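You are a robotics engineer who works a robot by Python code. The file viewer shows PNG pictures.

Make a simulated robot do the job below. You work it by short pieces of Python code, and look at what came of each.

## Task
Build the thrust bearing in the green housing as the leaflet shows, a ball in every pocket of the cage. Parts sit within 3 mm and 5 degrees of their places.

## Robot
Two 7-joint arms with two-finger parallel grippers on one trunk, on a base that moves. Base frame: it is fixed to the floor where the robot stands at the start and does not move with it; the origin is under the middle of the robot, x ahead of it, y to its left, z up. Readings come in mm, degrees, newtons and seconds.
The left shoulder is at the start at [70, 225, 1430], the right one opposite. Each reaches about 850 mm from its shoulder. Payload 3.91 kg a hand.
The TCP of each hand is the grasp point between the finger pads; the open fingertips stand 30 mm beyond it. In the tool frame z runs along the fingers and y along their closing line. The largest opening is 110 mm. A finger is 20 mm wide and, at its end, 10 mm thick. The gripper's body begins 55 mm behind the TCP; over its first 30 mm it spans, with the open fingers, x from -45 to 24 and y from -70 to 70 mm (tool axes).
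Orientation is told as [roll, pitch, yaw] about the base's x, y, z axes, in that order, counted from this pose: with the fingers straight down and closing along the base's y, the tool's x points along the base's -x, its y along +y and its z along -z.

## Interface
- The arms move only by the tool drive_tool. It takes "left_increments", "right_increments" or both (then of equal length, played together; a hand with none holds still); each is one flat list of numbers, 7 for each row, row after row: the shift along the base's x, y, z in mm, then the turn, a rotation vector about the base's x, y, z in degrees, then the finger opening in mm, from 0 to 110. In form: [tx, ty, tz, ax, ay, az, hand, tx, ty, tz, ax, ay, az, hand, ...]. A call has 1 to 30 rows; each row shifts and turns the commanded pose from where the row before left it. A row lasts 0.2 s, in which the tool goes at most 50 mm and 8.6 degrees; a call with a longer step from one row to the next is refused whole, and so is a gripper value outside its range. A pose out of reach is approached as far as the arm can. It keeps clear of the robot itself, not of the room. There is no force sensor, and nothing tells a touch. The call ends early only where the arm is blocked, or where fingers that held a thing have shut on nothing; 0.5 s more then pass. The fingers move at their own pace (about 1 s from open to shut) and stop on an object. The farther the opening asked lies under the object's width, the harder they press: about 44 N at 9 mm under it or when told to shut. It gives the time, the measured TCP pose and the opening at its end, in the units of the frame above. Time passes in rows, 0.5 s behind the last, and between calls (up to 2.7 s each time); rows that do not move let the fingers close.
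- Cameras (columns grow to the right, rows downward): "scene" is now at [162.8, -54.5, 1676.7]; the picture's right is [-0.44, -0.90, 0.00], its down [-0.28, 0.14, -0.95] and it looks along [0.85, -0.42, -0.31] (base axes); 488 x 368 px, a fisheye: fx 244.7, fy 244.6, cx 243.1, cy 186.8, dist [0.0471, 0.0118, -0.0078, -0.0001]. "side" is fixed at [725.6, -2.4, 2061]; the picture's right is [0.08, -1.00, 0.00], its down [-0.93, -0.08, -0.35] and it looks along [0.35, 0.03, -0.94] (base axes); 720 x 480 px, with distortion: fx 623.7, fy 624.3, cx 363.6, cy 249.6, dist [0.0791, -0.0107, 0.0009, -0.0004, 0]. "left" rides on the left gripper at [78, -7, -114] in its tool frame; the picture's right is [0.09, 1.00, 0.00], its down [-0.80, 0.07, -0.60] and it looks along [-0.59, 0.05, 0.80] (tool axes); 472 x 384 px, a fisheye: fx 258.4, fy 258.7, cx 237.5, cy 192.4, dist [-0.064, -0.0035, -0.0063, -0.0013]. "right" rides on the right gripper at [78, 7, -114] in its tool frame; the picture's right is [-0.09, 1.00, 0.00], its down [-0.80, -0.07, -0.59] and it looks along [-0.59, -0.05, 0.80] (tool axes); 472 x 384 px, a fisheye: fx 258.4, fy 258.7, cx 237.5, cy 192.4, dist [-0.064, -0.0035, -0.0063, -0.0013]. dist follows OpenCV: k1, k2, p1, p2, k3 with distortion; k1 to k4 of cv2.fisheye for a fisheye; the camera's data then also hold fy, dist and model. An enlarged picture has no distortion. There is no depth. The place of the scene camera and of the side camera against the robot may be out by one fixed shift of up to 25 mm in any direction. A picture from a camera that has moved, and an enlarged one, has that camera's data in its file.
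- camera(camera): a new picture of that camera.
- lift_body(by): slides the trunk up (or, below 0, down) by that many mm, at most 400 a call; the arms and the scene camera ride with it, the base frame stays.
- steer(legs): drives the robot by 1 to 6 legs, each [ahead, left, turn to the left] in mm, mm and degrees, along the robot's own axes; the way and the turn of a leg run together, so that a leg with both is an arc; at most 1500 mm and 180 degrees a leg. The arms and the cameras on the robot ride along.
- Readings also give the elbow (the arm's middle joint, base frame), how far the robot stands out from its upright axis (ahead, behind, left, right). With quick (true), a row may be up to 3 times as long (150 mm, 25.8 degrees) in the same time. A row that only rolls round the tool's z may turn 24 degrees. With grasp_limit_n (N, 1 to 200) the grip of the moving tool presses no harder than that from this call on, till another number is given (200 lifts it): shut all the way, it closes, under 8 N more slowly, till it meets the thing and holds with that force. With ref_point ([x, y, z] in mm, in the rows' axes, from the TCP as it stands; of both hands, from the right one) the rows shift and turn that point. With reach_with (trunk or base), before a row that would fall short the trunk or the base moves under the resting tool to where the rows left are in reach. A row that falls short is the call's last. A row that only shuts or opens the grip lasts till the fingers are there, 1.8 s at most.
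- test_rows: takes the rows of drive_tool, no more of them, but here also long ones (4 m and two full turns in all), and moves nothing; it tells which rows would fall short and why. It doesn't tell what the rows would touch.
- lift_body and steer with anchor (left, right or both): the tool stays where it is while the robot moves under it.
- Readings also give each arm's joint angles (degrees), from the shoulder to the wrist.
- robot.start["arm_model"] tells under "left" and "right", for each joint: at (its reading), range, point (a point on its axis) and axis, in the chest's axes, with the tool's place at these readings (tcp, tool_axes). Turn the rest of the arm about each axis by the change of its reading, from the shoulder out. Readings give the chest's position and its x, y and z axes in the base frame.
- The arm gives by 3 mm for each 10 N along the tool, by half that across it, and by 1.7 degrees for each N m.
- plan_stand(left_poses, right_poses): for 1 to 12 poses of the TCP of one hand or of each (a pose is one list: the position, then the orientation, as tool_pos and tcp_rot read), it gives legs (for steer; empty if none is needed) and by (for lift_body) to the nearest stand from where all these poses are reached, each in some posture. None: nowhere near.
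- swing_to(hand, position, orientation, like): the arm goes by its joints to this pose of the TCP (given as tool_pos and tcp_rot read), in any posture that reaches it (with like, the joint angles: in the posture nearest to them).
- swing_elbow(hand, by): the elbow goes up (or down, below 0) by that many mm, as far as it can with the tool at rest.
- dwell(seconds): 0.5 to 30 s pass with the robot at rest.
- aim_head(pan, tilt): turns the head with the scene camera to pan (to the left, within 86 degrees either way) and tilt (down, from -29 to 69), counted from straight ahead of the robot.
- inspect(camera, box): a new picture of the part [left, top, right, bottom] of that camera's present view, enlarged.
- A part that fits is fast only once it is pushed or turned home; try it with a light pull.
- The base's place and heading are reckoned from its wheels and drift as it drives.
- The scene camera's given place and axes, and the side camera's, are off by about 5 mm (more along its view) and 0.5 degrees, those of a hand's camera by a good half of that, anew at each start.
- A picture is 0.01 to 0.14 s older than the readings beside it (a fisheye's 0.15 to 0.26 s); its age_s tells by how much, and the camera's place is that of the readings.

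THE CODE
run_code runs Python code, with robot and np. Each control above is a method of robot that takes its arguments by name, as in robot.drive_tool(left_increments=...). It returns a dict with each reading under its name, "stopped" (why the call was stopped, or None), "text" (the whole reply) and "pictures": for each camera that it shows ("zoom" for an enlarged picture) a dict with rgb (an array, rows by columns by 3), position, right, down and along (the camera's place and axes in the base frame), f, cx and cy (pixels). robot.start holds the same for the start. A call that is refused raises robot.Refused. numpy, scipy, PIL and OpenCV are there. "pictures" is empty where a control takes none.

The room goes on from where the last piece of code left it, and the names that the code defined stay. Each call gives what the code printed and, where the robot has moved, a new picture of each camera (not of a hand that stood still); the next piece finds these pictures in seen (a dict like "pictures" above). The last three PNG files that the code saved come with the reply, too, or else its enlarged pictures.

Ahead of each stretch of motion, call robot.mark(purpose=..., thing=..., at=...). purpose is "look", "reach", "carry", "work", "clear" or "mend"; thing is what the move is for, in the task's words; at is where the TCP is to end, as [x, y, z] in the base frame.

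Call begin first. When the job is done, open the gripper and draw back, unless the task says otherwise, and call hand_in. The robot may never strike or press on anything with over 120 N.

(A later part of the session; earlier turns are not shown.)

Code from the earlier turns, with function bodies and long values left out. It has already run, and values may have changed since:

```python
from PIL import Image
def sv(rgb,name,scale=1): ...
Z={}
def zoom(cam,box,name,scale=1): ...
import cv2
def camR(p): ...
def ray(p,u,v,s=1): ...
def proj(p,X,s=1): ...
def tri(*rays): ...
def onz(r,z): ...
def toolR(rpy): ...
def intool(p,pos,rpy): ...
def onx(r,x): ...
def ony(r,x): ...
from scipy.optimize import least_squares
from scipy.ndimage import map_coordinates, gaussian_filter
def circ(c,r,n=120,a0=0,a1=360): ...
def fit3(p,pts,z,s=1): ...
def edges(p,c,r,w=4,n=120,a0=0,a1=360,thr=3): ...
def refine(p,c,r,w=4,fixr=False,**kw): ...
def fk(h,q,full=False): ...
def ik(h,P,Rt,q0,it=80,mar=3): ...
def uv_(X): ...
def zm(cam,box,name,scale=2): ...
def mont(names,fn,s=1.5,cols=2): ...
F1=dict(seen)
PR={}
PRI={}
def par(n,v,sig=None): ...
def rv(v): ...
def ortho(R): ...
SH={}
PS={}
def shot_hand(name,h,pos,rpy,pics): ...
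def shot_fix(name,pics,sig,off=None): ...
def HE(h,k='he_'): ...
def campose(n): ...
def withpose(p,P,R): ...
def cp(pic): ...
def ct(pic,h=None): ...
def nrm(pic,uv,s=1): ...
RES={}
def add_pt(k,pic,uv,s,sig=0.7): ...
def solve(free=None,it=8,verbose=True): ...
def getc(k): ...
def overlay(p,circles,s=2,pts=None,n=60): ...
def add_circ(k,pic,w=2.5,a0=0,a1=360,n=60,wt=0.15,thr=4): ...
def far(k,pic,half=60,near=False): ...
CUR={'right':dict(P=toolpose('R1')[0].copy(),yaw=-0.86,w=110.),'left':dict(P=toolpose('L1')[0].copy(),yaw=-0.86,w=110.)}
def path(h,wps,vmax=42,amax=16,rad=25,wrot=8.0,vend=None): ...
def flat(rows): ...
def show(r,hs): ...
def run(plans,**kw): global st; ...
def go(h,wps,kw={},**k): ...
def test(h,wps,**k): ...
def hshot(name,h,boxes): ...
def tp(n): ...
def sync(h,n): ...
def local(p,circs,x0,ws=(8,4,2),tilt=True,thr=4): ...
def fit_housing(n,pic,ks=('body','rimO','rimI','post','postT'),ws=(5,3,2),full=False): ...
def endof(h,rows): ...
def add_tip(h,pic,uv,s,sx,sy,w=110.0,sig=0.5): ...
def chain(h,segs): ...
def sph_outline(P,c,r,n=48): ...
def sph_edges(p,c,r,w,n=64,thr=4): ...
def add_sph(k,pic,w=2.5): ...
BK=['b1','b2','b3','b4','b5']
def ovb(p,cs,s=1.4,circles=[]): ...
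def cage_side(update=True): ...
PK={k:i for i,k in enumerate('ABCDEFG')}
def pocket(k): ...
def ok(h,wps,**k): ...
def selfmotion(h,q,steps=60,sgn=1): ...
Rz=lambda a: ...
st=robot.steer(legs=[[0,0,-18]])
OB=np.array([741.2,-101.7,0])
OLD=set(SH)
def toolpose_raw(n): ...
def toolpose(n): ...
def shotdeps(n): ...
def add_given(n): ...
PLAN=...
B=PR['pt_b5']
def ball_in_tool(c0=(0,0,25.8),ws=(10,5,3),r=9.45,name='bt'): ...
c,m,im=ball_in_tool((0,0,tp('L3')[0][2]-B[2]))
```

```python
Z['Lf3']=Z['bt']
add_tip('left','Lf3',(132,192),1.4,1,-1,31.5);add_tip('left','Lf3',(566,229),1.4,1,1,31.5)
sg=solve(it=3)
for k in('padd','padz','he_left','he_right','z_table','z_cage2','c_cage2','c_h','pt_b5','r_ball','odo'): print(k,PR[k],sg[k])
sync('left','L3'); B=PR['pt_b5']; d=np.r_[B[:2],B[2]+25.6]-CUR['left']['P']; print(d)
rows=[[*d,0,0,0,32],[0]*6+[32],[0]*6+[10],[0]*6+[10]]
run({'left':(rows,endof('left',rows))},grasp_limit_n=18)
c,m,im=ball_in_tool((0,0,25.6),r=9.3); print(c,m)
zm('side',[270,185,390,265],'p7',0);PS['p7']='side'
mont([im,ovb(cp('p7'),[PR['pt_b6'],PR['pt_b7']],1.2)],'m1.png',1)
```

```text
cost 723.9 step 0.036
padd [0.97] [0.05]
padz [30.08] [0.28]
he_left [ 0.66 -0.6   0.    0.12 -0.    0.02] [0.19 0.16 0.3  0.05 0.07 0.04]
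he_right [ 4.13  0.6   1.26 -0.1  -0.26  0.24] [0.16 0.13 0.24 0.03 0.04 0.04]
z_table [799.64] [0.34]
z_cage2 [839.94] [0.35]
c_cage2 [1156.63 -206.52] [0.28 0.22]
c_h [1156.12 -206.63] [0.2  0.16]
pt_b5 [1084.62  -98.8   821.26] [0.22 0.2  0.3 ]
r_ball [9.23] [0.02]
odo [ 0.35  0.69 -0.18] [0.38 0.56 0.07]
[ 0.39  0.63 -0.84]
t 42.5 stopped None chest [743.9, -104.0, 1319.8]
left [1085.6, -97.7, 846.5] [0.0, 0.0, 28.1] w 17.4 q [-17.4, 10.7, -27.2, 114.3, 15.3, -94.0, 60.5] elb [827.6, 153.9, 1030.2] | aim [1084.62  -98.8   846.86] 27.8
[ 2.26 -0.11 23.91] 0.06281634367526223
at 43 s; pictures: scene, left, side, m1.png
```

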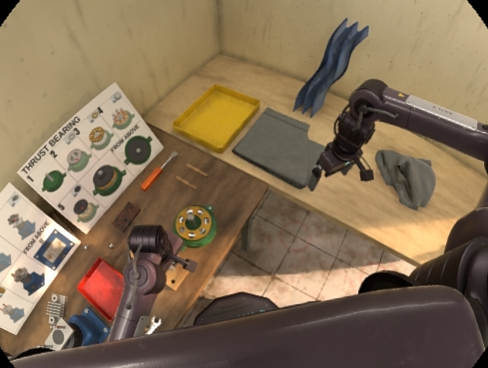

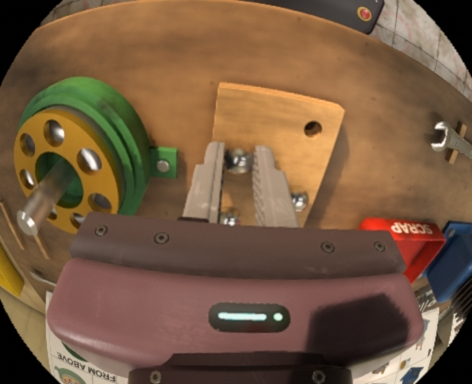

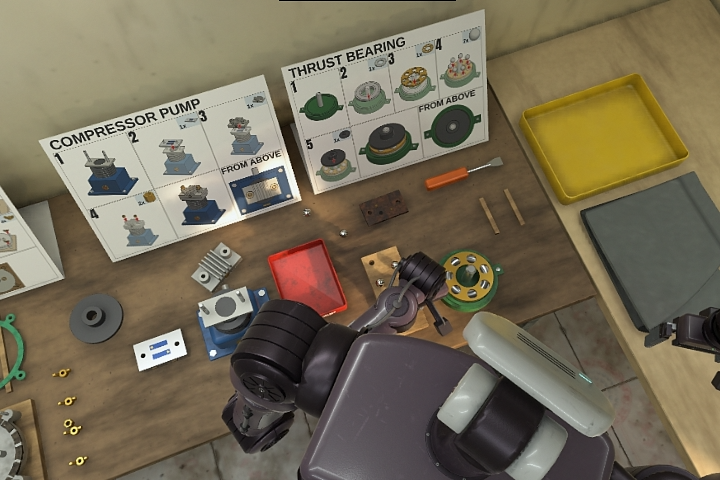

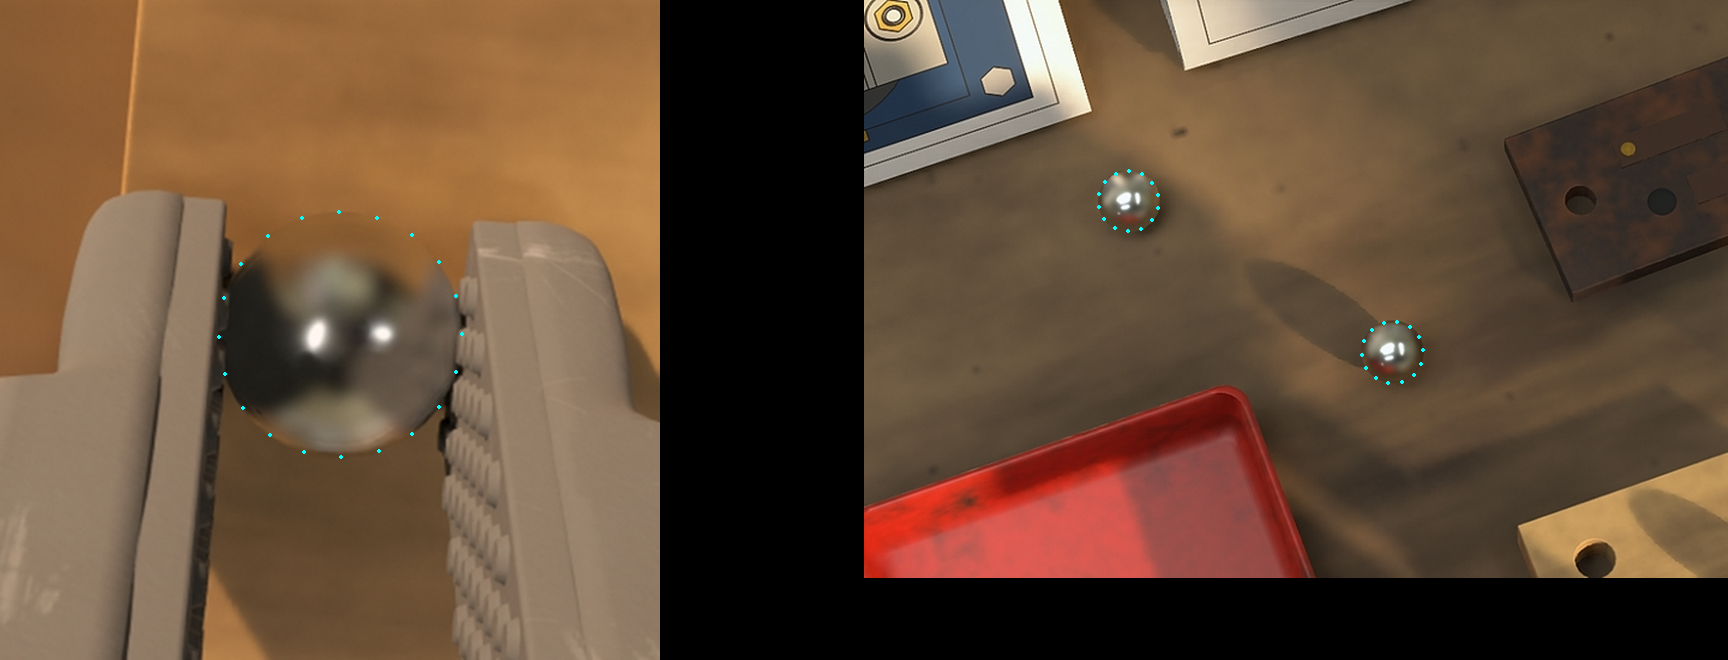

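```python
NL=[3]
def boxfor(h,X,pad=6):
    P=np.array(st[h+'_tool_pos']);R=toolR(st[h+'_tcp_rot']); t,Rc=HE(h); p=withpose(F1[h],P+R@t,R@Rc); uv=proj(p,X)
    b=np.r_[uv.min(0)-pad,uv.max(0)+pad]; b=np.clip(b,[0,0,0,0],[471,235,471,235])
    return b if b[2]-b[0]>20 and b[3]-b[1]>20 else None
FILLED=[]; LEFTB=['b1','b2','b3','b4','b6','b7']
def locate(cagefree=False,extra=None):
    NL[0]+=1; n='L%d'%NL[0]
    b=boxfor('left',np.vstack([circ(*getc('body'),24),circ(*getc('post'),8)])); hshot(n,'left',{'h':b}); pic=n+'h'
    solve(['s_'+n],it=2,verbose=False)
    ks=['body','rimO','post','postT','c2O','c2I']+['q%d'%PK[k] for k in PK if k not in FILLED]
    for w in(6,3,2):
        for k in ks: add_circ(k,pic,w,n=90)
        solve(['s_'+n],it=4,verbose=False)
    print(n,*tp(n),{k:round(float(np.median(np.abs(RES['c_%s_%s'%(k,pic)][0]()))),1) for k in ks if 'c_%s_%s'%(k,pic) in RES})
    return n,overlay(cp(pic),[getc(k) for k in ks],1.4)
def ball_in_tool(c0=(0,0,25.6),ws=(14,7,3),name='bt'):
    zm('left',[198,120,278,200],name,0); p=ct(name); c=np.array(c0,float); P=np.array(p['position']); r=9.4
    for w in ws:
        E=sph_edges(p,c,r,w,96,thr=3); D=np.array([ray(p,u,v)[1] for u,v in E])
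        s=least_squares(lambda x:np.r_[np.linalg.norm(np.cross(D,np.r_[x[:2],c0[2]]-P),axis=1)-x[2],(x[2]-9.4)*w],[c[0],c[1],r],loss='cauchy',f_scale=0.04*w); c[:2]=s.x[:2]; r=s.x[2]
    print('ball in tool',c,'r',round(r,2),'res',round(float(np.median(np.abs(s.fun))),3))
    return c,overlay(p,[],1.4,pts=sph_outline(P,c,r,20))
n,im1=locate(); sync('left',n)
bo,im2=ball_in_tool((1.3,0,tp(n)[0][2]-PR['pt_b5'][2]))
def place_xy(k,yaw,bo): return pocket(k)[:2]-(toolR([0,0,yaw])@bo)[:2]
def outward(k):
    v=pocket(k)[:2]-PR['c_h']; return v/np.linalg.norm(v)
k='C';yw=27.9; t=place_xy(k,yw,bo); zc=PR['z_cage2'][0]; p0=CUR['left']['P']
robot.mark(purpose="carry",thing="ball 1 into a pocket of the cage",at=[*map(float,t),float(zc+31)])
run({'left':chain('left',[([(p0[0],p0[1],935,yw,10),(*(t+6*outward(k)),935,yw,10)],dict(rad=45,vmax=38,amax=14)),([(*t,zc+40,yw,10)],dict(vmax=25,amax=10,vend=5))])})
n,im3=locate(); bo,im4=ball_in_tool(bo)
P,R=toolpose(n); print('ball - pocket',P+R@bo-pocket(k))
mont([im1,im2,im3,im4],'m1.png',1)
```

```text
L4 [1085.18  -98.04  847.2 ] [ 0.02 -0.09 27.84] {'body': 0.4, 'rimO': 0.4, 'post': 0.3, 'postT': 0.2, 'c2O': 0.2, 'c2I': 0.3, 'q0': 0.2, 'q1': 0.2, 'q2': 0.2, 'q3': 0.6, 'q4': 0.3, 'q5': 0.4, 'q6': 0.0}
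ball in tool [ 1.17 -0.04 25.95] r 9.41 res 0.072
t 46.0 stopped None chest [744.7, -107.0, 1321.5]
left [1175.5, -239.2, 878.8] [0.1, 0.0, 27.8] w 17.4 q [11.1, -4.5, -32.9, 87.7, 13.8, -99.6, 66.1] elb [940.2, 34.4, 1033.4] | aim [1175.91 -240.37  879.94] 27.9
L5 [1175.75 -240.19  880.77] [ 0.14 -0.05 27.75] {'body': 0.4, 'rimO': 0.8, 'post': 0.5, 'postT': 0.5, 'c2O': 0.3, 'c2I': 0.4, 'q0': 0.3, 'q1': 0.4, 'q2': 1.0, 'q3': 0.5, 'q4': 0.4, 'q5': 0.4, 'q6': 0.4}
ball in tool [ 1.11 -0.04 25.95] r 9.46 res 0.021
ball - pocket [-0.12  0.29 14.88]
at 46 s; pictures: scene, left, side, m1.png
```

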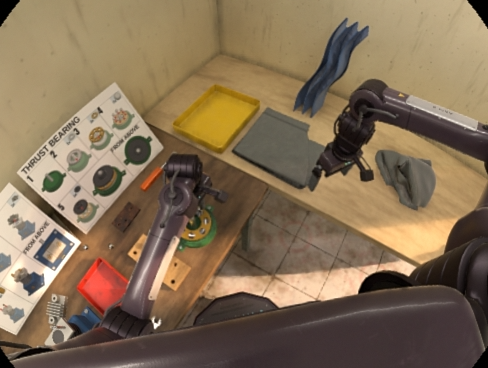

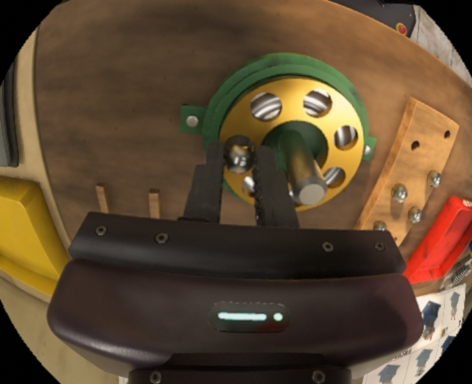

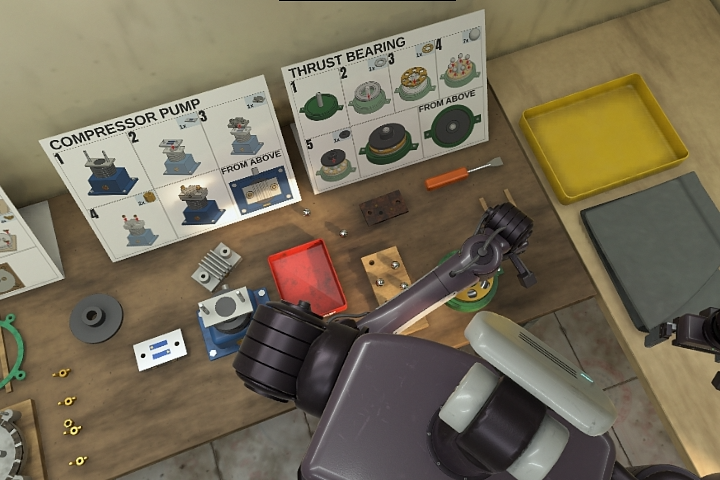

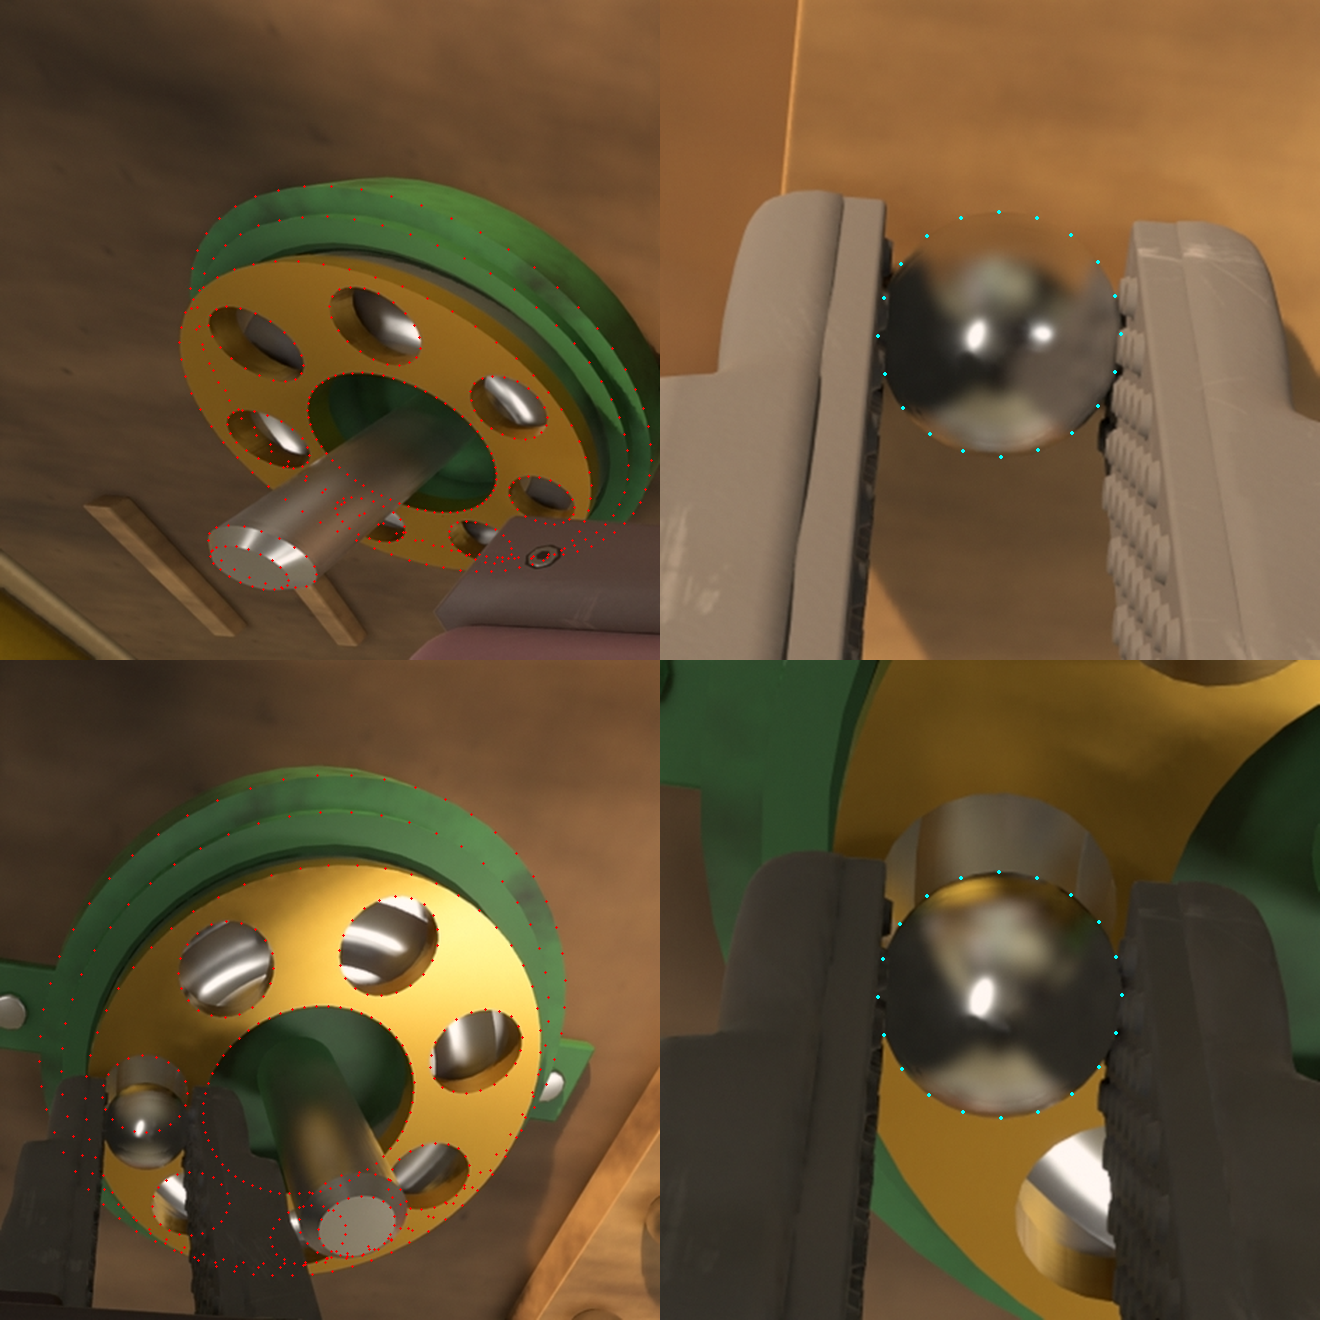

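```python
def drop(k,n,bo,wopen=23):
    P,R=toolpose(n); e=P+R@bo-pocket(k); dz=PR['z_cage2'][0]+31.2-P[2]; sync('left',n); w=CUR['left']['w']
    rows=[[-e[0]*.8,-e[1]*.8,dz*.35,0,0,0,w],[0,0,dz*.35,0,0,0,w],[0,0,dz*.2,0,0,0,w],[0,0,dz*.1,0,0,0,w],[0]*6+[w],[0]*6+[wopen]]
    run({'left':(rows,endof('left',rows))}); FILLED.append(k)
    n,im=locate(); sync('left',n); P,R=toolpose(n); print('release point - pocket',P+R@bo-pocket(k))
    zm('left',[198,120,278,200],'bt',0); p=withpose(Z['bt'],*campose(n)); c=pocket(k).copy(); C_=np.array(p['position'])
    for w in(12,6,3):
        E=sph_edges(p,c,9.47,w,96,thr=3); D=np.array([ray(p,u,v)[1] for u,v in E])
        c=least_squares(lambda x:np.linalg.norm(np.cross(D,x-C_),axis=1)-9.47,c,loss='cauchy',f_scale=0.04*w).x
    print('ball now - pocket',c-pocket(k))
    return n,[im,overlay(p,[],1.4,pts=sph_outline(C_,pocket(k),9.47,20))]
n,ims=drop('C',n,bo); mont(ims,'m1.png',1)
```

```text
t 48.1 stopped None chest [744.4, -106.9, 1321.5]
left [1175.4, -239.5, 870.9] [0.0, 0.0, 28.0] w 26.3 q [10.8, -4.6, -32.6, 86.4, 13.8, -98.1, 65.8] elb [935.5, 30.7, 1029.9] | aim [1175.85 -240.42  871.14] 27.8
L6 [1175.38 -240.15  870.24] [ 0.03 -0.09 27.82] {'body': 0.7, 'rimO': 1.0, 'post': 0.5, 'postT': 0.9, 'c2O': 0.3, 'c2I': 0.4, 'q0': 0.3, 'q1': 0.5, 'q3': 0.9, 'q5': 0.5, 'q6': 0.3}
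release point - pocket [-0.45  0.29  4.35]
ball now - pocket [ 0.83  0.99 -3.  ]
at 48 s; pictures: scene, left, side, m1.png
```

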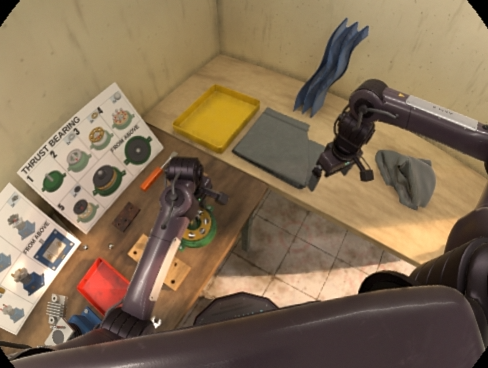

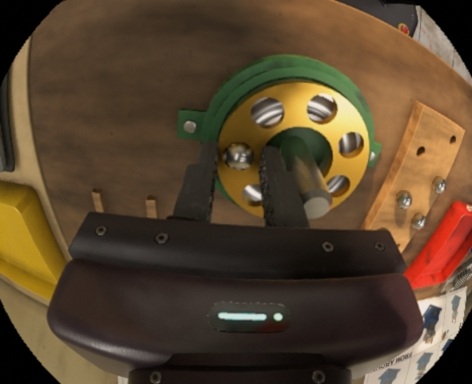

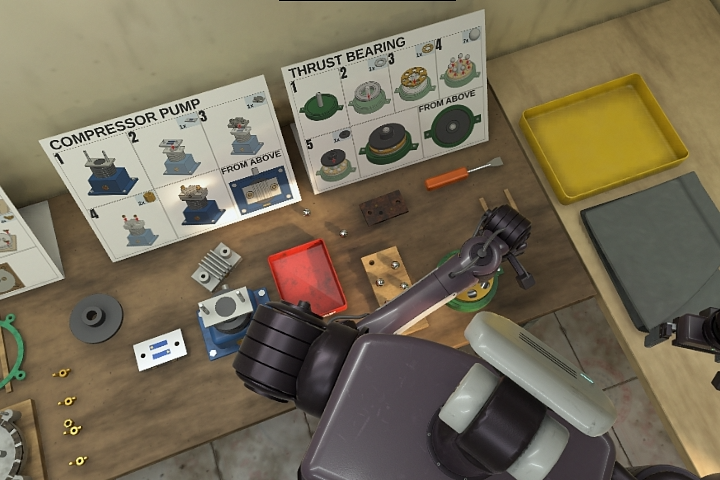

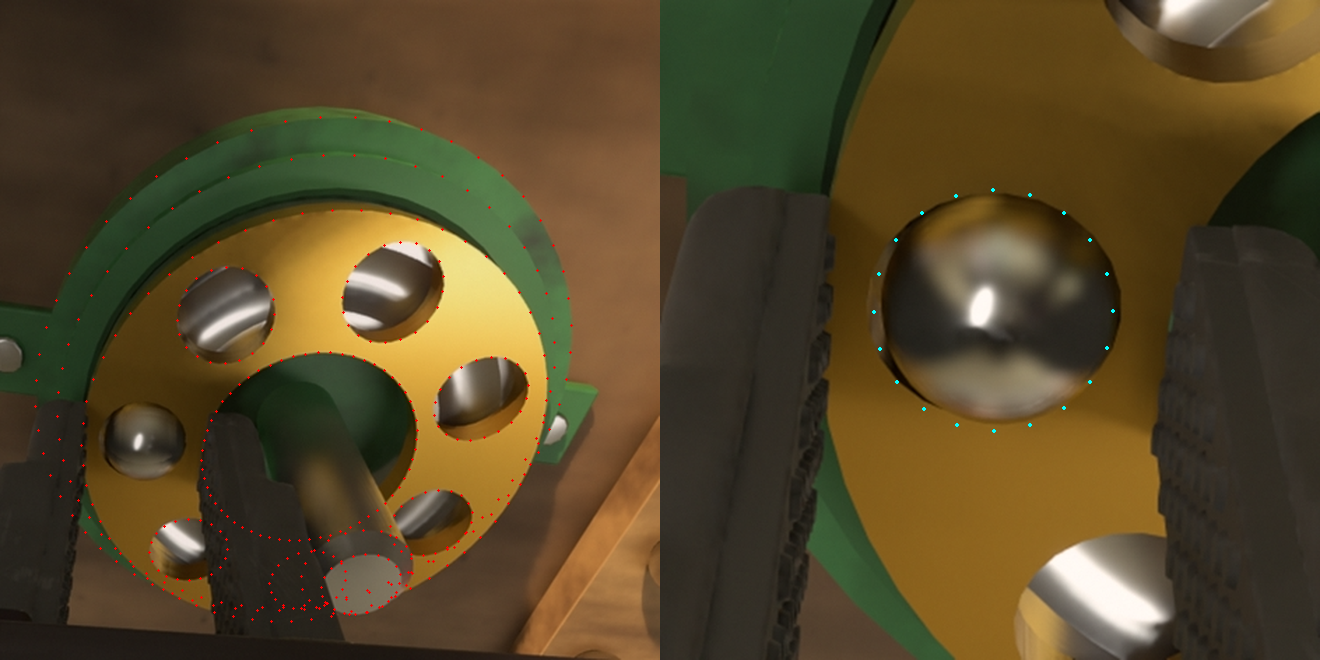

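```python
def fetch(b,yw,kfrom,zh,i,rad=45,dzg=25.5,lift=None):
    B=PR['pt_'+b]; p0=CUR['left']['P']; y0=CUR['left']['yaw']; w=CUR['left']['w']; o=outward(kfrom)
    robot.mark(purpose="reach",thing="ball %d"%i,at=[float(B[0]),float(B[1]),float(B[2]+dzg)])
    up=(*(p0[:2]+o*0.1*(zh-p0[2])),zh,y0,w)
    rows,end=chain('left',[([up,(*B[:2],zh-15,yw,w),(*B[:2],B[2]+dzg,yw,w)],dict(rad=[lift or 12,rad],vmax=36,amax=5,vend=7))])
    z=p0[2]+np.cumsum(np.array(rows)[:,2]); i0=int(z.argmax())+1
    for r_ in rows[i0:]: r_[6]=32
    rows+=[[0]*6+[32]]; end['w']=32
    return rows,end
def clearance(rows,ball=None):
    """least gap of fingers (and held ball) to the post and to the set balls along the rows, with the lag smoothed in"""
    c=CUR['left']; A=np.array(rows); Q=np.vstack([np.r_[c['P'],c['yaw']],np.r_[c['P'],c['yaw']]+np.cumsum(A[:,[0,1,2,5]],0)]); Wd=np.maximum(np.r_[A[0,6],A[:,6]],18) if ball is not None else np.maximum(np.r_[A[0,6],A[:,6]],st['left_width'])
    t=np.arange(-2,len(Q)+1,.1); Qs=np.stack([np.interp(t,np.arange(len(Q)),Q[:,j]) for j in range(4)],1); Ws=np.interp(t,np.arange(len(Q)),Wd); out=[]
    for sm in(0.01,6):
        QQ=gaussian_filter(Qs,(sm,0),mode='nearest'); gp=gb=1e9
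        for q,w in zip(QQ,Ws):
            Ry=Rz(q[3])[:2,:2]; tip=q[2]-30
            def dist(xy,th):
                v=np.abs(Ry.T@(xy-q[:2])); return np.hypot(max(v[0]-10,0),max(v[1]-w/2-th,w/2-v[1],0))
            gp=min(gp,np.hypot(max(dist(PR['c_h'],10)-10,0),max(tip-888,0)),np.hypot(max(dist(PR['c_h'],14.5)-10,0),max(tip+24-888,0)))
            if ball is not None: gp=min(gp,np.hypot(max(np.linalg.norm(PR['c_h']-q[:2])-10,0),max(q[2]-ball[2]-888,0))-9.5)
            for k in FILLED:
                p=pocket(k); gb=min(gb,np.hypot(dist(p[:2],10),max(tip-p[2],0))-9.5)
                if ball is not None: gb=min(gb,np.linalg.norm(p-q[:3]+[0,0,ball[2]])-19)
        out.append((round(float(gp),1),round(float(gb),1)))
    print('gaps (post, balls):',out); return min(min(o) for o in out)
def grip(b,n=None):
    rows=[[0]*6+[13],[0]*6+[13]]; run({'left':(rows,endof('left',rows))})
    n,im1=locate(); sync('left',n); P,R=toolpose(n); g=R.T@(PR['pt_'+b]-P); print('expected',g)
    bo,im2=ball_in_tool((g[0],0,g[2])); return bo,[im1,im2]
pl=fetch('b3',28,'C',935,2); print(np.array(pl[0])); 
if clearance(pl[0])>0.5:
    run({'left':pl}); c,im=ball_in_tool((0,0,25.5))
    if np.abs(c[:2]).max()<2.5:
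        bo,ims=grip('b3'); mont(ims,'m1.png',1)
```

```text
[[  0.12  -0.23   2.59   0.     0.     0.    23.  ]
 [  0.34  -0.62   7.04   0.     0.     0.    23.  ]
 [  0.55  -1.01  11.51   0.     0.     0.    23.  ]
 [  0.77  -1.4   15.97   0.     0.     0.    23.  ]
 [  0.8   -1.18  20.44   0.     0.     0.    23.  ]
 [ -5.94  21.07   5.21   0.     0.     0.02  23.  ]
 [ -8.18  28.25  -2.52   0.     0.     0.03  32.  ]
 [ -9.28  32.05  -2.86   0.     0.     0.03  32.  ]
 [ -9.45  32.64  -2.92   0.     0.     0.04  32.  ]
 [ -9.16  31.62  -6.24   0.     0.     0.03  32.  ]
 [ -5.39  18.62 -19.92   0.     0.     0.02  32.  ]
 [ -0.69   2.39 -22.11   0.     0.     0.    32.  ]
 [  0.     0.   -16.12   0.     0.     0.    32.  ]
 [  0.     0.    -9.84   0.     0.     0.    32.  ]
 [  0.     0.    -3.57   0.     0.     0.    32.  ]
 [  0.     0.     0.     0.     0.     0.    32.  ]]
gaps (post, balls): [(1.0, 3.2), (1.0, 3.2)]
t 51.4 stopped None chest [744.1, -104.8, 1319.6]
left [1130.9, -77.3, 846.6] [0.2, 0.0, 28.5] w 32.4 q [-14.6, 6.2, -18.3, 110.8, 13.6, -95.1, 52.9] elb [835.2, 131.9, 1025.2] | aim [1129.86  -77.94  846.9 ] 28.0
ball in tool [ 1.7  -0.84 25.5 ] r 9.18 res 0.074
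t 53.0 stopped None chest [744.2, -104.8, 1319.6]
left [1129.6, -77.1, 845.0] [0.2, -0.1, 28.5] w 17.4 q [-14.4, 6.5, -18.6, 110.6, 13.6, -95.0, 53.1] elb [837.4, 130.6, 1026.0] | aim [1129.86  -77.94  846.9 ] 28.0
L7 [1130.22  -77.64  846.72] [ 0.18 -0.14 28.3 ] {'body': 0.3, 'rimO': 0.4, 'post': 0.3, 'postT': 0.1, 'c2O': 0.2, 'c2I': 0.3, 'q0': 0.2, 'q1': 0.2, 'q3': 0.3, 'q4': 0.3, 'q5': 0.4, 'q6': 0.3}
expected [ 0.52 -0.18 25.31]
ball in tool [ 0.69 -0.08 25.31] r 9.36 res 0.081
at 53 s; pictures: scene, left, side, m1.png
```

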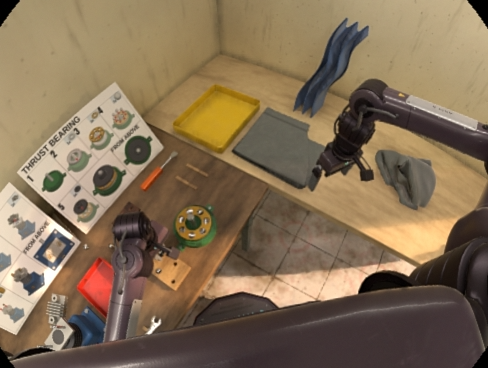

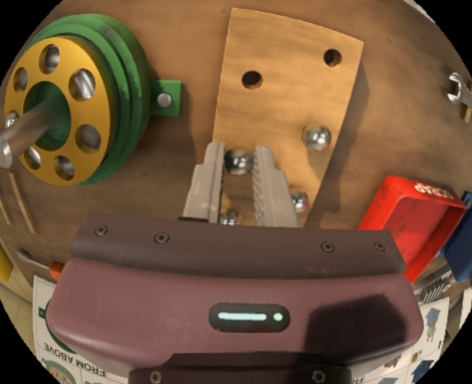

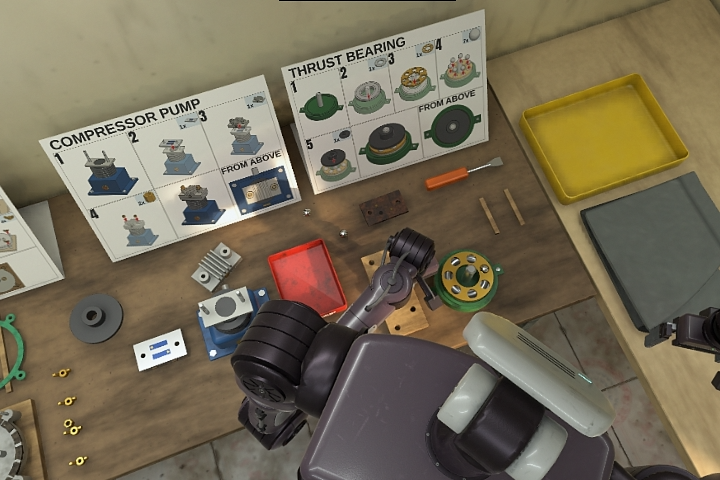

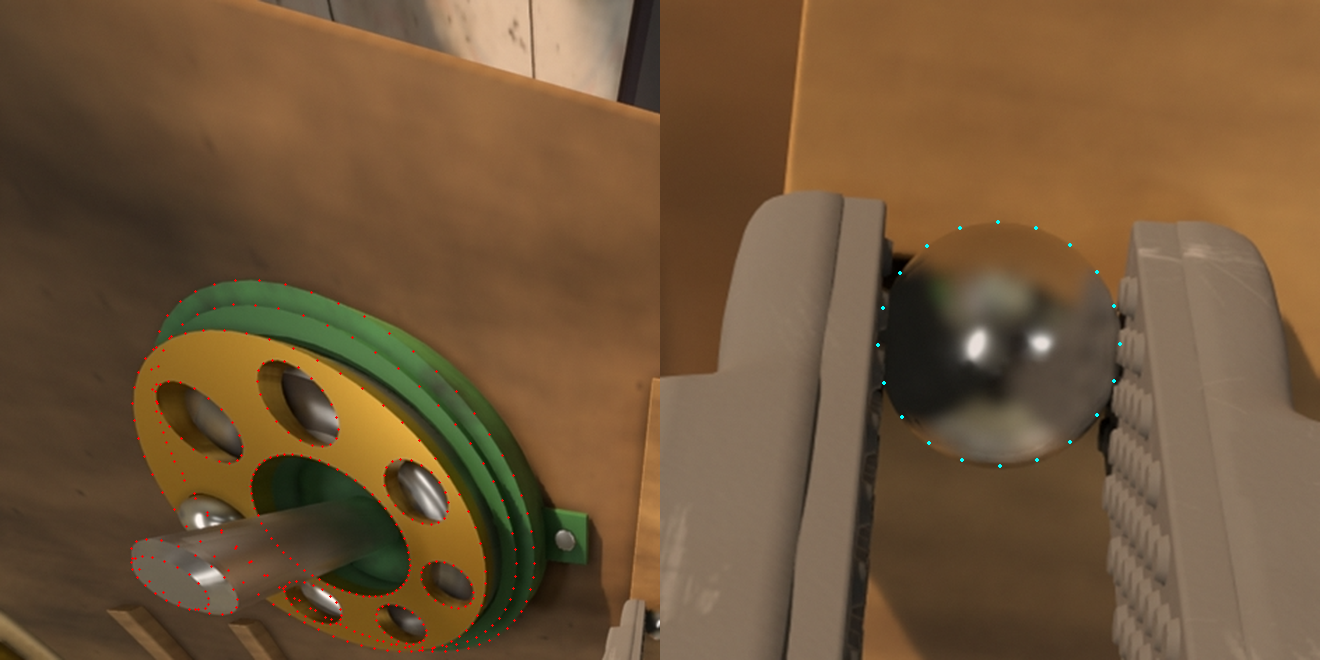

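```python
def bring(k,yw,bo,i,zh=933,out=6,stop=True,via=[],rad=45):
    t=place_xy(k,yw,bo); zc=PR['z_cage2'][0]; p0=CUR['left']['P']; y0=CUR['left']['yaw']; w=CUR['left']['w']
    robot.mark(purpose="carry",thing="ball %d into a pocket of the cage"%i,at=[*map(float,t),float(zc+31)])
    a=[(p0[0],p0[1],zh,y0,w)]+via+[(*(t+out*outward(k)),zh,yw,w)]; b=[(*t,zc+40,yw,w)]
    if stop: return chain('left',[(a,dict(rad=rad,vmax=38,amax=14)),(b,dict(vmax=25,amax=10,vend=5))])
    return chain('left',[(a+b,dict(rad=[rad]+[40]*len(via)+[18],vmax=34,amax=12,vend=4))])
def setball(k,pl,bo,wopen=22,mingap=3):
    if clearance(pl[0],bo)<mingap: print('NOT RUN'); return
    run({'left':pl})
    n,im3=locate(); bo2,im4=ball_in_tool(bo); P,R=toolpose(n); e=P+R@bo2-pocket(k); print('ball - pocket',e)
    ims=[]
    if st['stopped'] is None and 16.5<st['left_width']<19 and np.linalg.norm(e[:2])<2.5 and np.linalg.norm(bo2-bo)<1: n,ims=drop(k,n,bo2,wopen)
    else: print('NOT DROPPED')
    mont([im3,im4]+ims,'m1.png',0.8); return n
n=setball('B',bring('B',28,bo,2,stop=False),bo)
```

```text
gaps (post, balls): [(9.3, 12.7), (9.3, 12.7)]
t 56.0 stopped None chest [744.8, -105.4, 1319.4]
left [1141.8, -242.7, 879.4] [0.1, 0.2, 28.0] w 17.4 q [7.9, -2.9, -36.8, 92.1, 14.1, -100.4, 69.6] elb [923.6, 45.1, 1025.3] | aim [1141.67 -241.88  879.94] 28.0
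L8 [1141.97 -242.73  881.94] [ 0.11  0.16 27.83] {'body': 0.5, 'rimO': 0.7, 'c2O': 0.3, 'c2I': 0.3, 'q0': 0.4, 'q1': 0.5, 'q3': 0.3, 'q4': 1.4, 'q5': 0.3, 'q6': 0.3}
ball in tool [ 0.56 -0.06 25.31] r 9.46 res 0.038
ball - pocket [ 0.32 -0.75 16.69]
t 58.1 stopped None chest [743.5, -105.0, 1320.1]
left [1141.2, -241.3, 871.1] [0.0, 0.0, 27.9] w 25.1 q [7.4, -2.9, -36.7, 91.0, 14.1, -98.8, 69.4] elb [922.4, 41.1, 1024.8] | aim [1141.71 -242.12  871.14] 27.8
L9 [1141.58 -242.47  870.38] [-0.05  0.04 27.85] {'body': 1.4, 'rimO': 1.3, 'c2O': 0.4, 'c2I': 0.4, 'q0': 1.4, 'q3': 1.4, 'q4': 1.9, 'q5': 0.5, 'q6': 0.9}
release point - pocket [ 0.01 -0.54  5.13]
ball now - pocket [ 0.69  0.24 -2.32]
at 58 s; pictures: scene, left, side, m1.png
```

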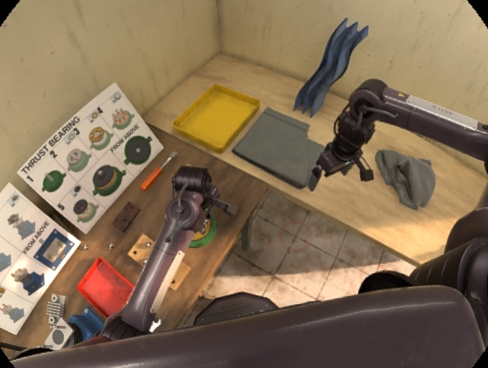

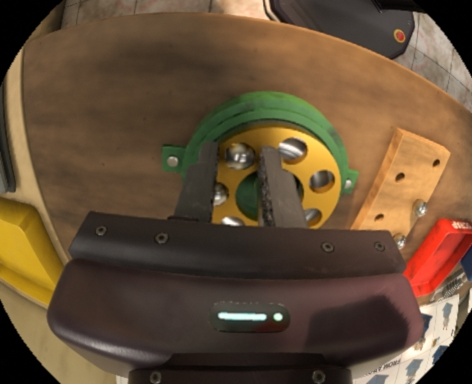

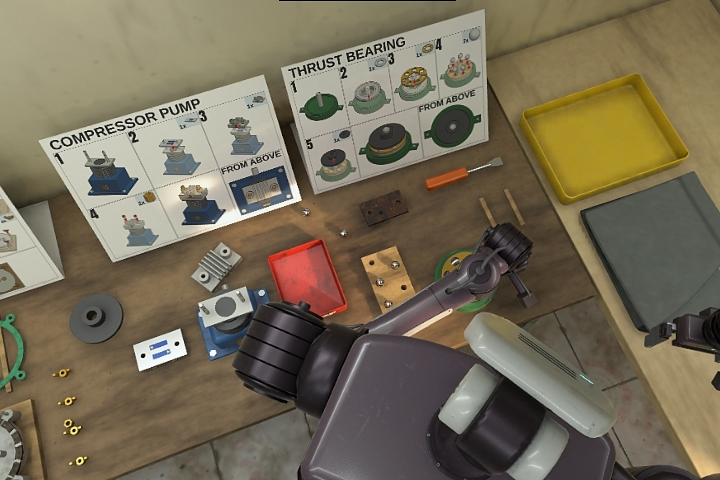

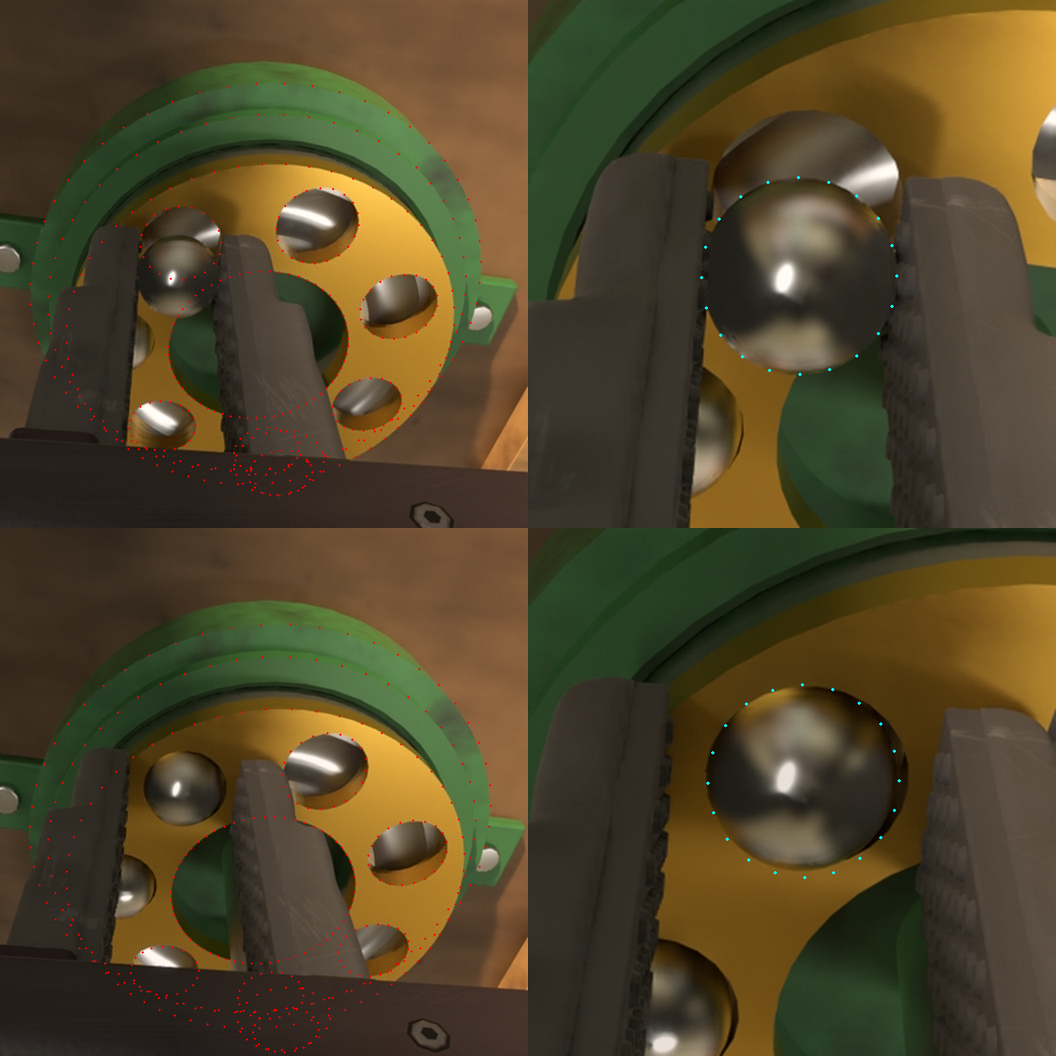

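```python
def new_epoch():
    for k in list(RES):
        if k.startswith(('c_c2O','c_c2I','c_q')): del RES[k]
    PRI['c_cage2']=(PR['c_cage2'].copy(),np.array([.6,.6])); PRI['a_cage2']=(PR['a_cage2'].copy(),np.array([.8])); EP.clear()
EP=[]
def locate():
    NL[0]+=1; n='L%d'%NL[0]
    b=boxfor('left',np.vstack([circ(*getc('body'),24),circ(*getc('post'),8)])); hshot(n,'left',{'h':b}); pic=n+'h'
    solve(['s_'+n],it=2,verbose=False); EP.append('s_'+n)
    ks=['body','rimO','post','postT','c2O','c2I']+['q%d'%PK[k] for k in PK if k not in FILLED]
    for w in(6,3,2):
        for k in ks: add_circ(k,pic,w,n=120)
        solve(['s_'+n] if w>4 else EP+['c_cage2','a_cage2'],it=4,verbose=False)
    print(n,*tp(n),'cage',PR['c_cage2'],PR['a_cage2'],{k:round(float(np.median(np.abs(RES['c_%s_%s'%(k,pic)][0]()))),1) for k in ks if 'c_%s_%s'%(k,pic) in RES})
    return n,overlay(cp(pic),[getc(k) for k in ks],1.4)
def take(b,pl):
    global bo
    if clearance(pl[0])<0.5: print('NOT RUN'); return
    run({'left':pl}); new_epoch(); c,im=ball_in_tool((0,0,25.5))
    if np.abs(c[:2]).max()<2.5 and st['stopped'] is None:
        bo,ims=grip(b); _,_,sn=cage_side(); mont(ims+[Image.fromarray(Z[sn]['rgb'])],'m1.png',0.8,3)
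    else: im.save('m1.png'); print('NOT GRIPPED')
take('b4',fetch('b4',10,'B',928,3))
```

```text
gaps (post, balls): [(6.2, 2.6), (6.2, 2.6)]
t 61.6 stopped None chest [742.9, -105.4, 1320.3]
left [1087.0, -46.4, 844.6] [0.0, 0.1, 10.1] w 32.3 q [-25.5, 7.3, -14.8, 118.4, 8.0, -91.8, 37.4] elb [783.6, 155.8, 1041.3] | aim [1088.9   -48.31  846.73] 10.0
ball in tool [-1.55 -1.53 25.5 ] r 9.18 res 0.084
t 63.2 stopped None chest [743.0, -105.4, 1320.3]
left [1087.5, -46.9, 844.9] [0.2, 0.3, 10.2] w 17.4 q [-25.1, 7.6, -15.2, 118.3, 8.0, -92.3, 37.8] elb [786.7, 157.1, 1043.7] | aim [1088.9   -48.31  846.73] 10.0
L10 [1088.34  -46.9   845.39] [ 0.17  0.2  10.04] cage [1156.26 -206.14] [194.61] {'body': 0.3, 'rimO': 0.4, 'post': 0.2, 'postT': 0.2, 'c2O': 0.3, 'c2I': 0.2, 'q0': 0.2, 'q3': 0.3, 'q4': 0.3, 'q5': 0.3, 'q6': 0.3}
expected [-0.4  -1.56 24.15]
ball in tool [-2.03  0.01 24.15] r 9.57 res 0.035
cage by side camera [1156.31 -206.27  839.7 ] 194.6 0.08
at 63 s; pictures: scene, left, side, m1.png
```

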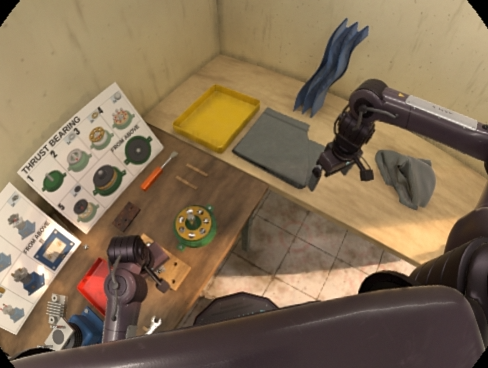

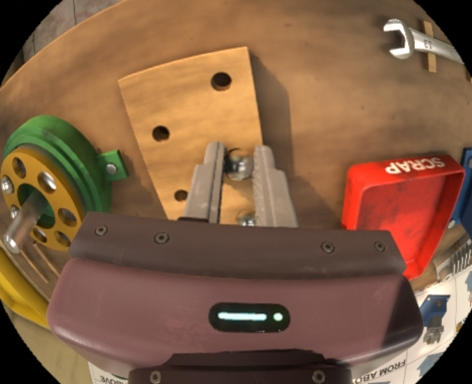

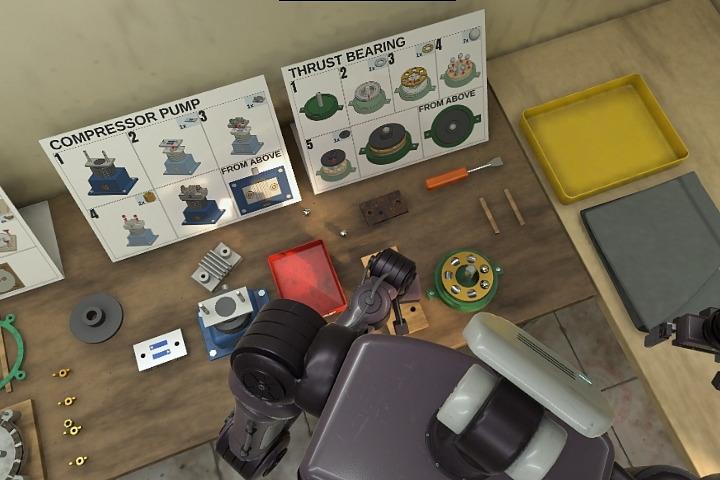

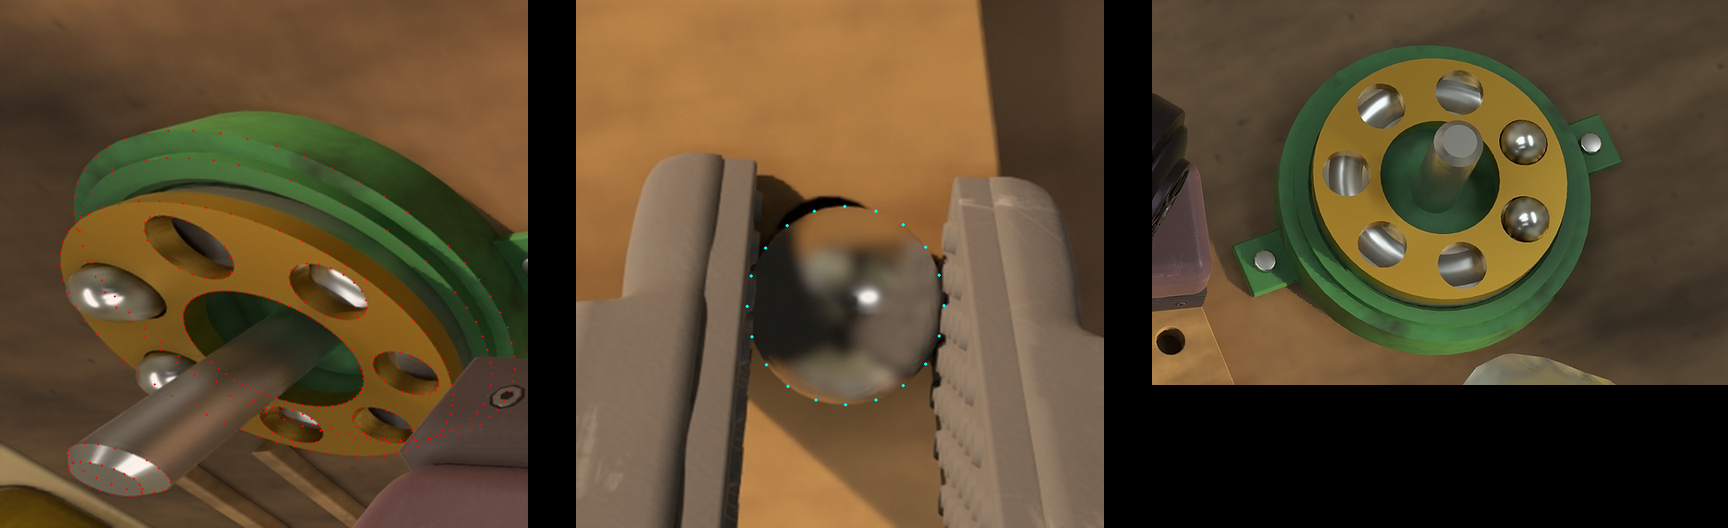

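```python
def held(c0):
    zm('left',[198,120,278,200],'bt',0); p=ct('bt'); c=np.array(c0,float); P=np.array(p['position']); r=9.46
    for w in(10,5,3):
        E=sph_edges(p,c,r,w,96,thr=3); D=np.array([ray(p,u,v)[1] for u,v in E])
        s=least_squares(lambda x:np.r_[np.linalg.norm(np.cross(D,x-P),axis=1)-r,(x[2]-c0[2])*.15],c,loss='soft_l1' if w>5 else 'cauchy',f_scale=0.04*w); c=s.x
    print('held ball',c,'res',round(float(np.median(np.abs(s.fun))),3))
    return c,overlay(p,[],1.4,pts=sph_outline(P,c,r,20))
def setball(k,pl,bo,wopen=20.6,mingap=3):
    if clearance(pl[0],bo)<mingap: print('NOT RUN'); return
    t=robot.test_rows(left_increments=flat(pl[0]))['text']
    if not t.startswith('every'): print(t); return
    run({'left':pl})
    n,im3=locate(); bo2,im4=held(bo); P,R=toolpose(n); e=P+R@bo2-pocket(k); print('ball - pocket',e)
    ims=[]
    if st['stopped'] is None and 16.5<st['left_width']<19 and np.linalg.norm(e[:2])<2.5 and np.linalg.norm(bo2-bo)<1.5: n,ims=drop(k,n,bo2,wopen)
    else: print('NOT DROPPED')
    mont([im3,im4]+ims,'m1.png',0.8); return n
bo,_=held([-1.1,0,22.6])
n=setball('A',bring('A',-10,bo,3,zh=900,out=4,stop=False,rad=30),bo)
```

```text
held ball [-1.07 -0.09 22.52] res 0.037
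gaps (post, balls): [(16.5, 10.5), (16.5, 10.5)]
t 66.1 stopped None chest [745.1, -105.0, 1320.0]
left [1117.0, -216.6, 879.1] [0.1, -0.1, -9.8] w 17.4 q [1.1, -0.1, -34.1, 100.1, 1.8, -101.0, 41.1] elb [896.4, 72.1, 1020.7] | aim [1117.5  -215.7   879.94] -10.0
L11 [1117.59 -216.37  880.93] [  0.11  -0.14 -10.04] cage [1156.25 -206.14] [194.57] {'body': 0.4, 'rimO': 0.4, 'c2O': 0.4, 'c2I': 0.6, 'q0': 0.5, 'q3': 1.3, 'q4': 0.6, 'q5': 0.5, 'q6': 0.3}
held ball [-1.32 -0.03 22.94] res 0.045
ball - pocket [ 0.43 -0.64 18.05]
t 68.2 stopped None chest [744.8, -104.7, 1320.0]
left [1117.3, -214.4, 870.1] [0.1, 0.0, -9.9] w 20.2 q [0.7, 0.0, -34.0, 99.0, 1.8, -99.4, 40.9] elb [894.6, 73.8, 1019.4] | aim [1117.25 -215.86  871.14] -10.0
L12 [1117.36 -215.04  870.37] [  0.13   0.01 -10.11] cage [1156.27 -206.21] [194.6] {'body': 0.4, 'rimO': 0.5, 'c2O': 0.4, 'c2I': 0.4, 'q4': 1.3, 'q5': 0.5, 'q6': 0.4}
release point - pocket [0.11 0.78 7.49]
ball now - pocket [ 1.53 -0.07 -3.62]
at 68 s; pictures: scene, left, side, m1.png
```

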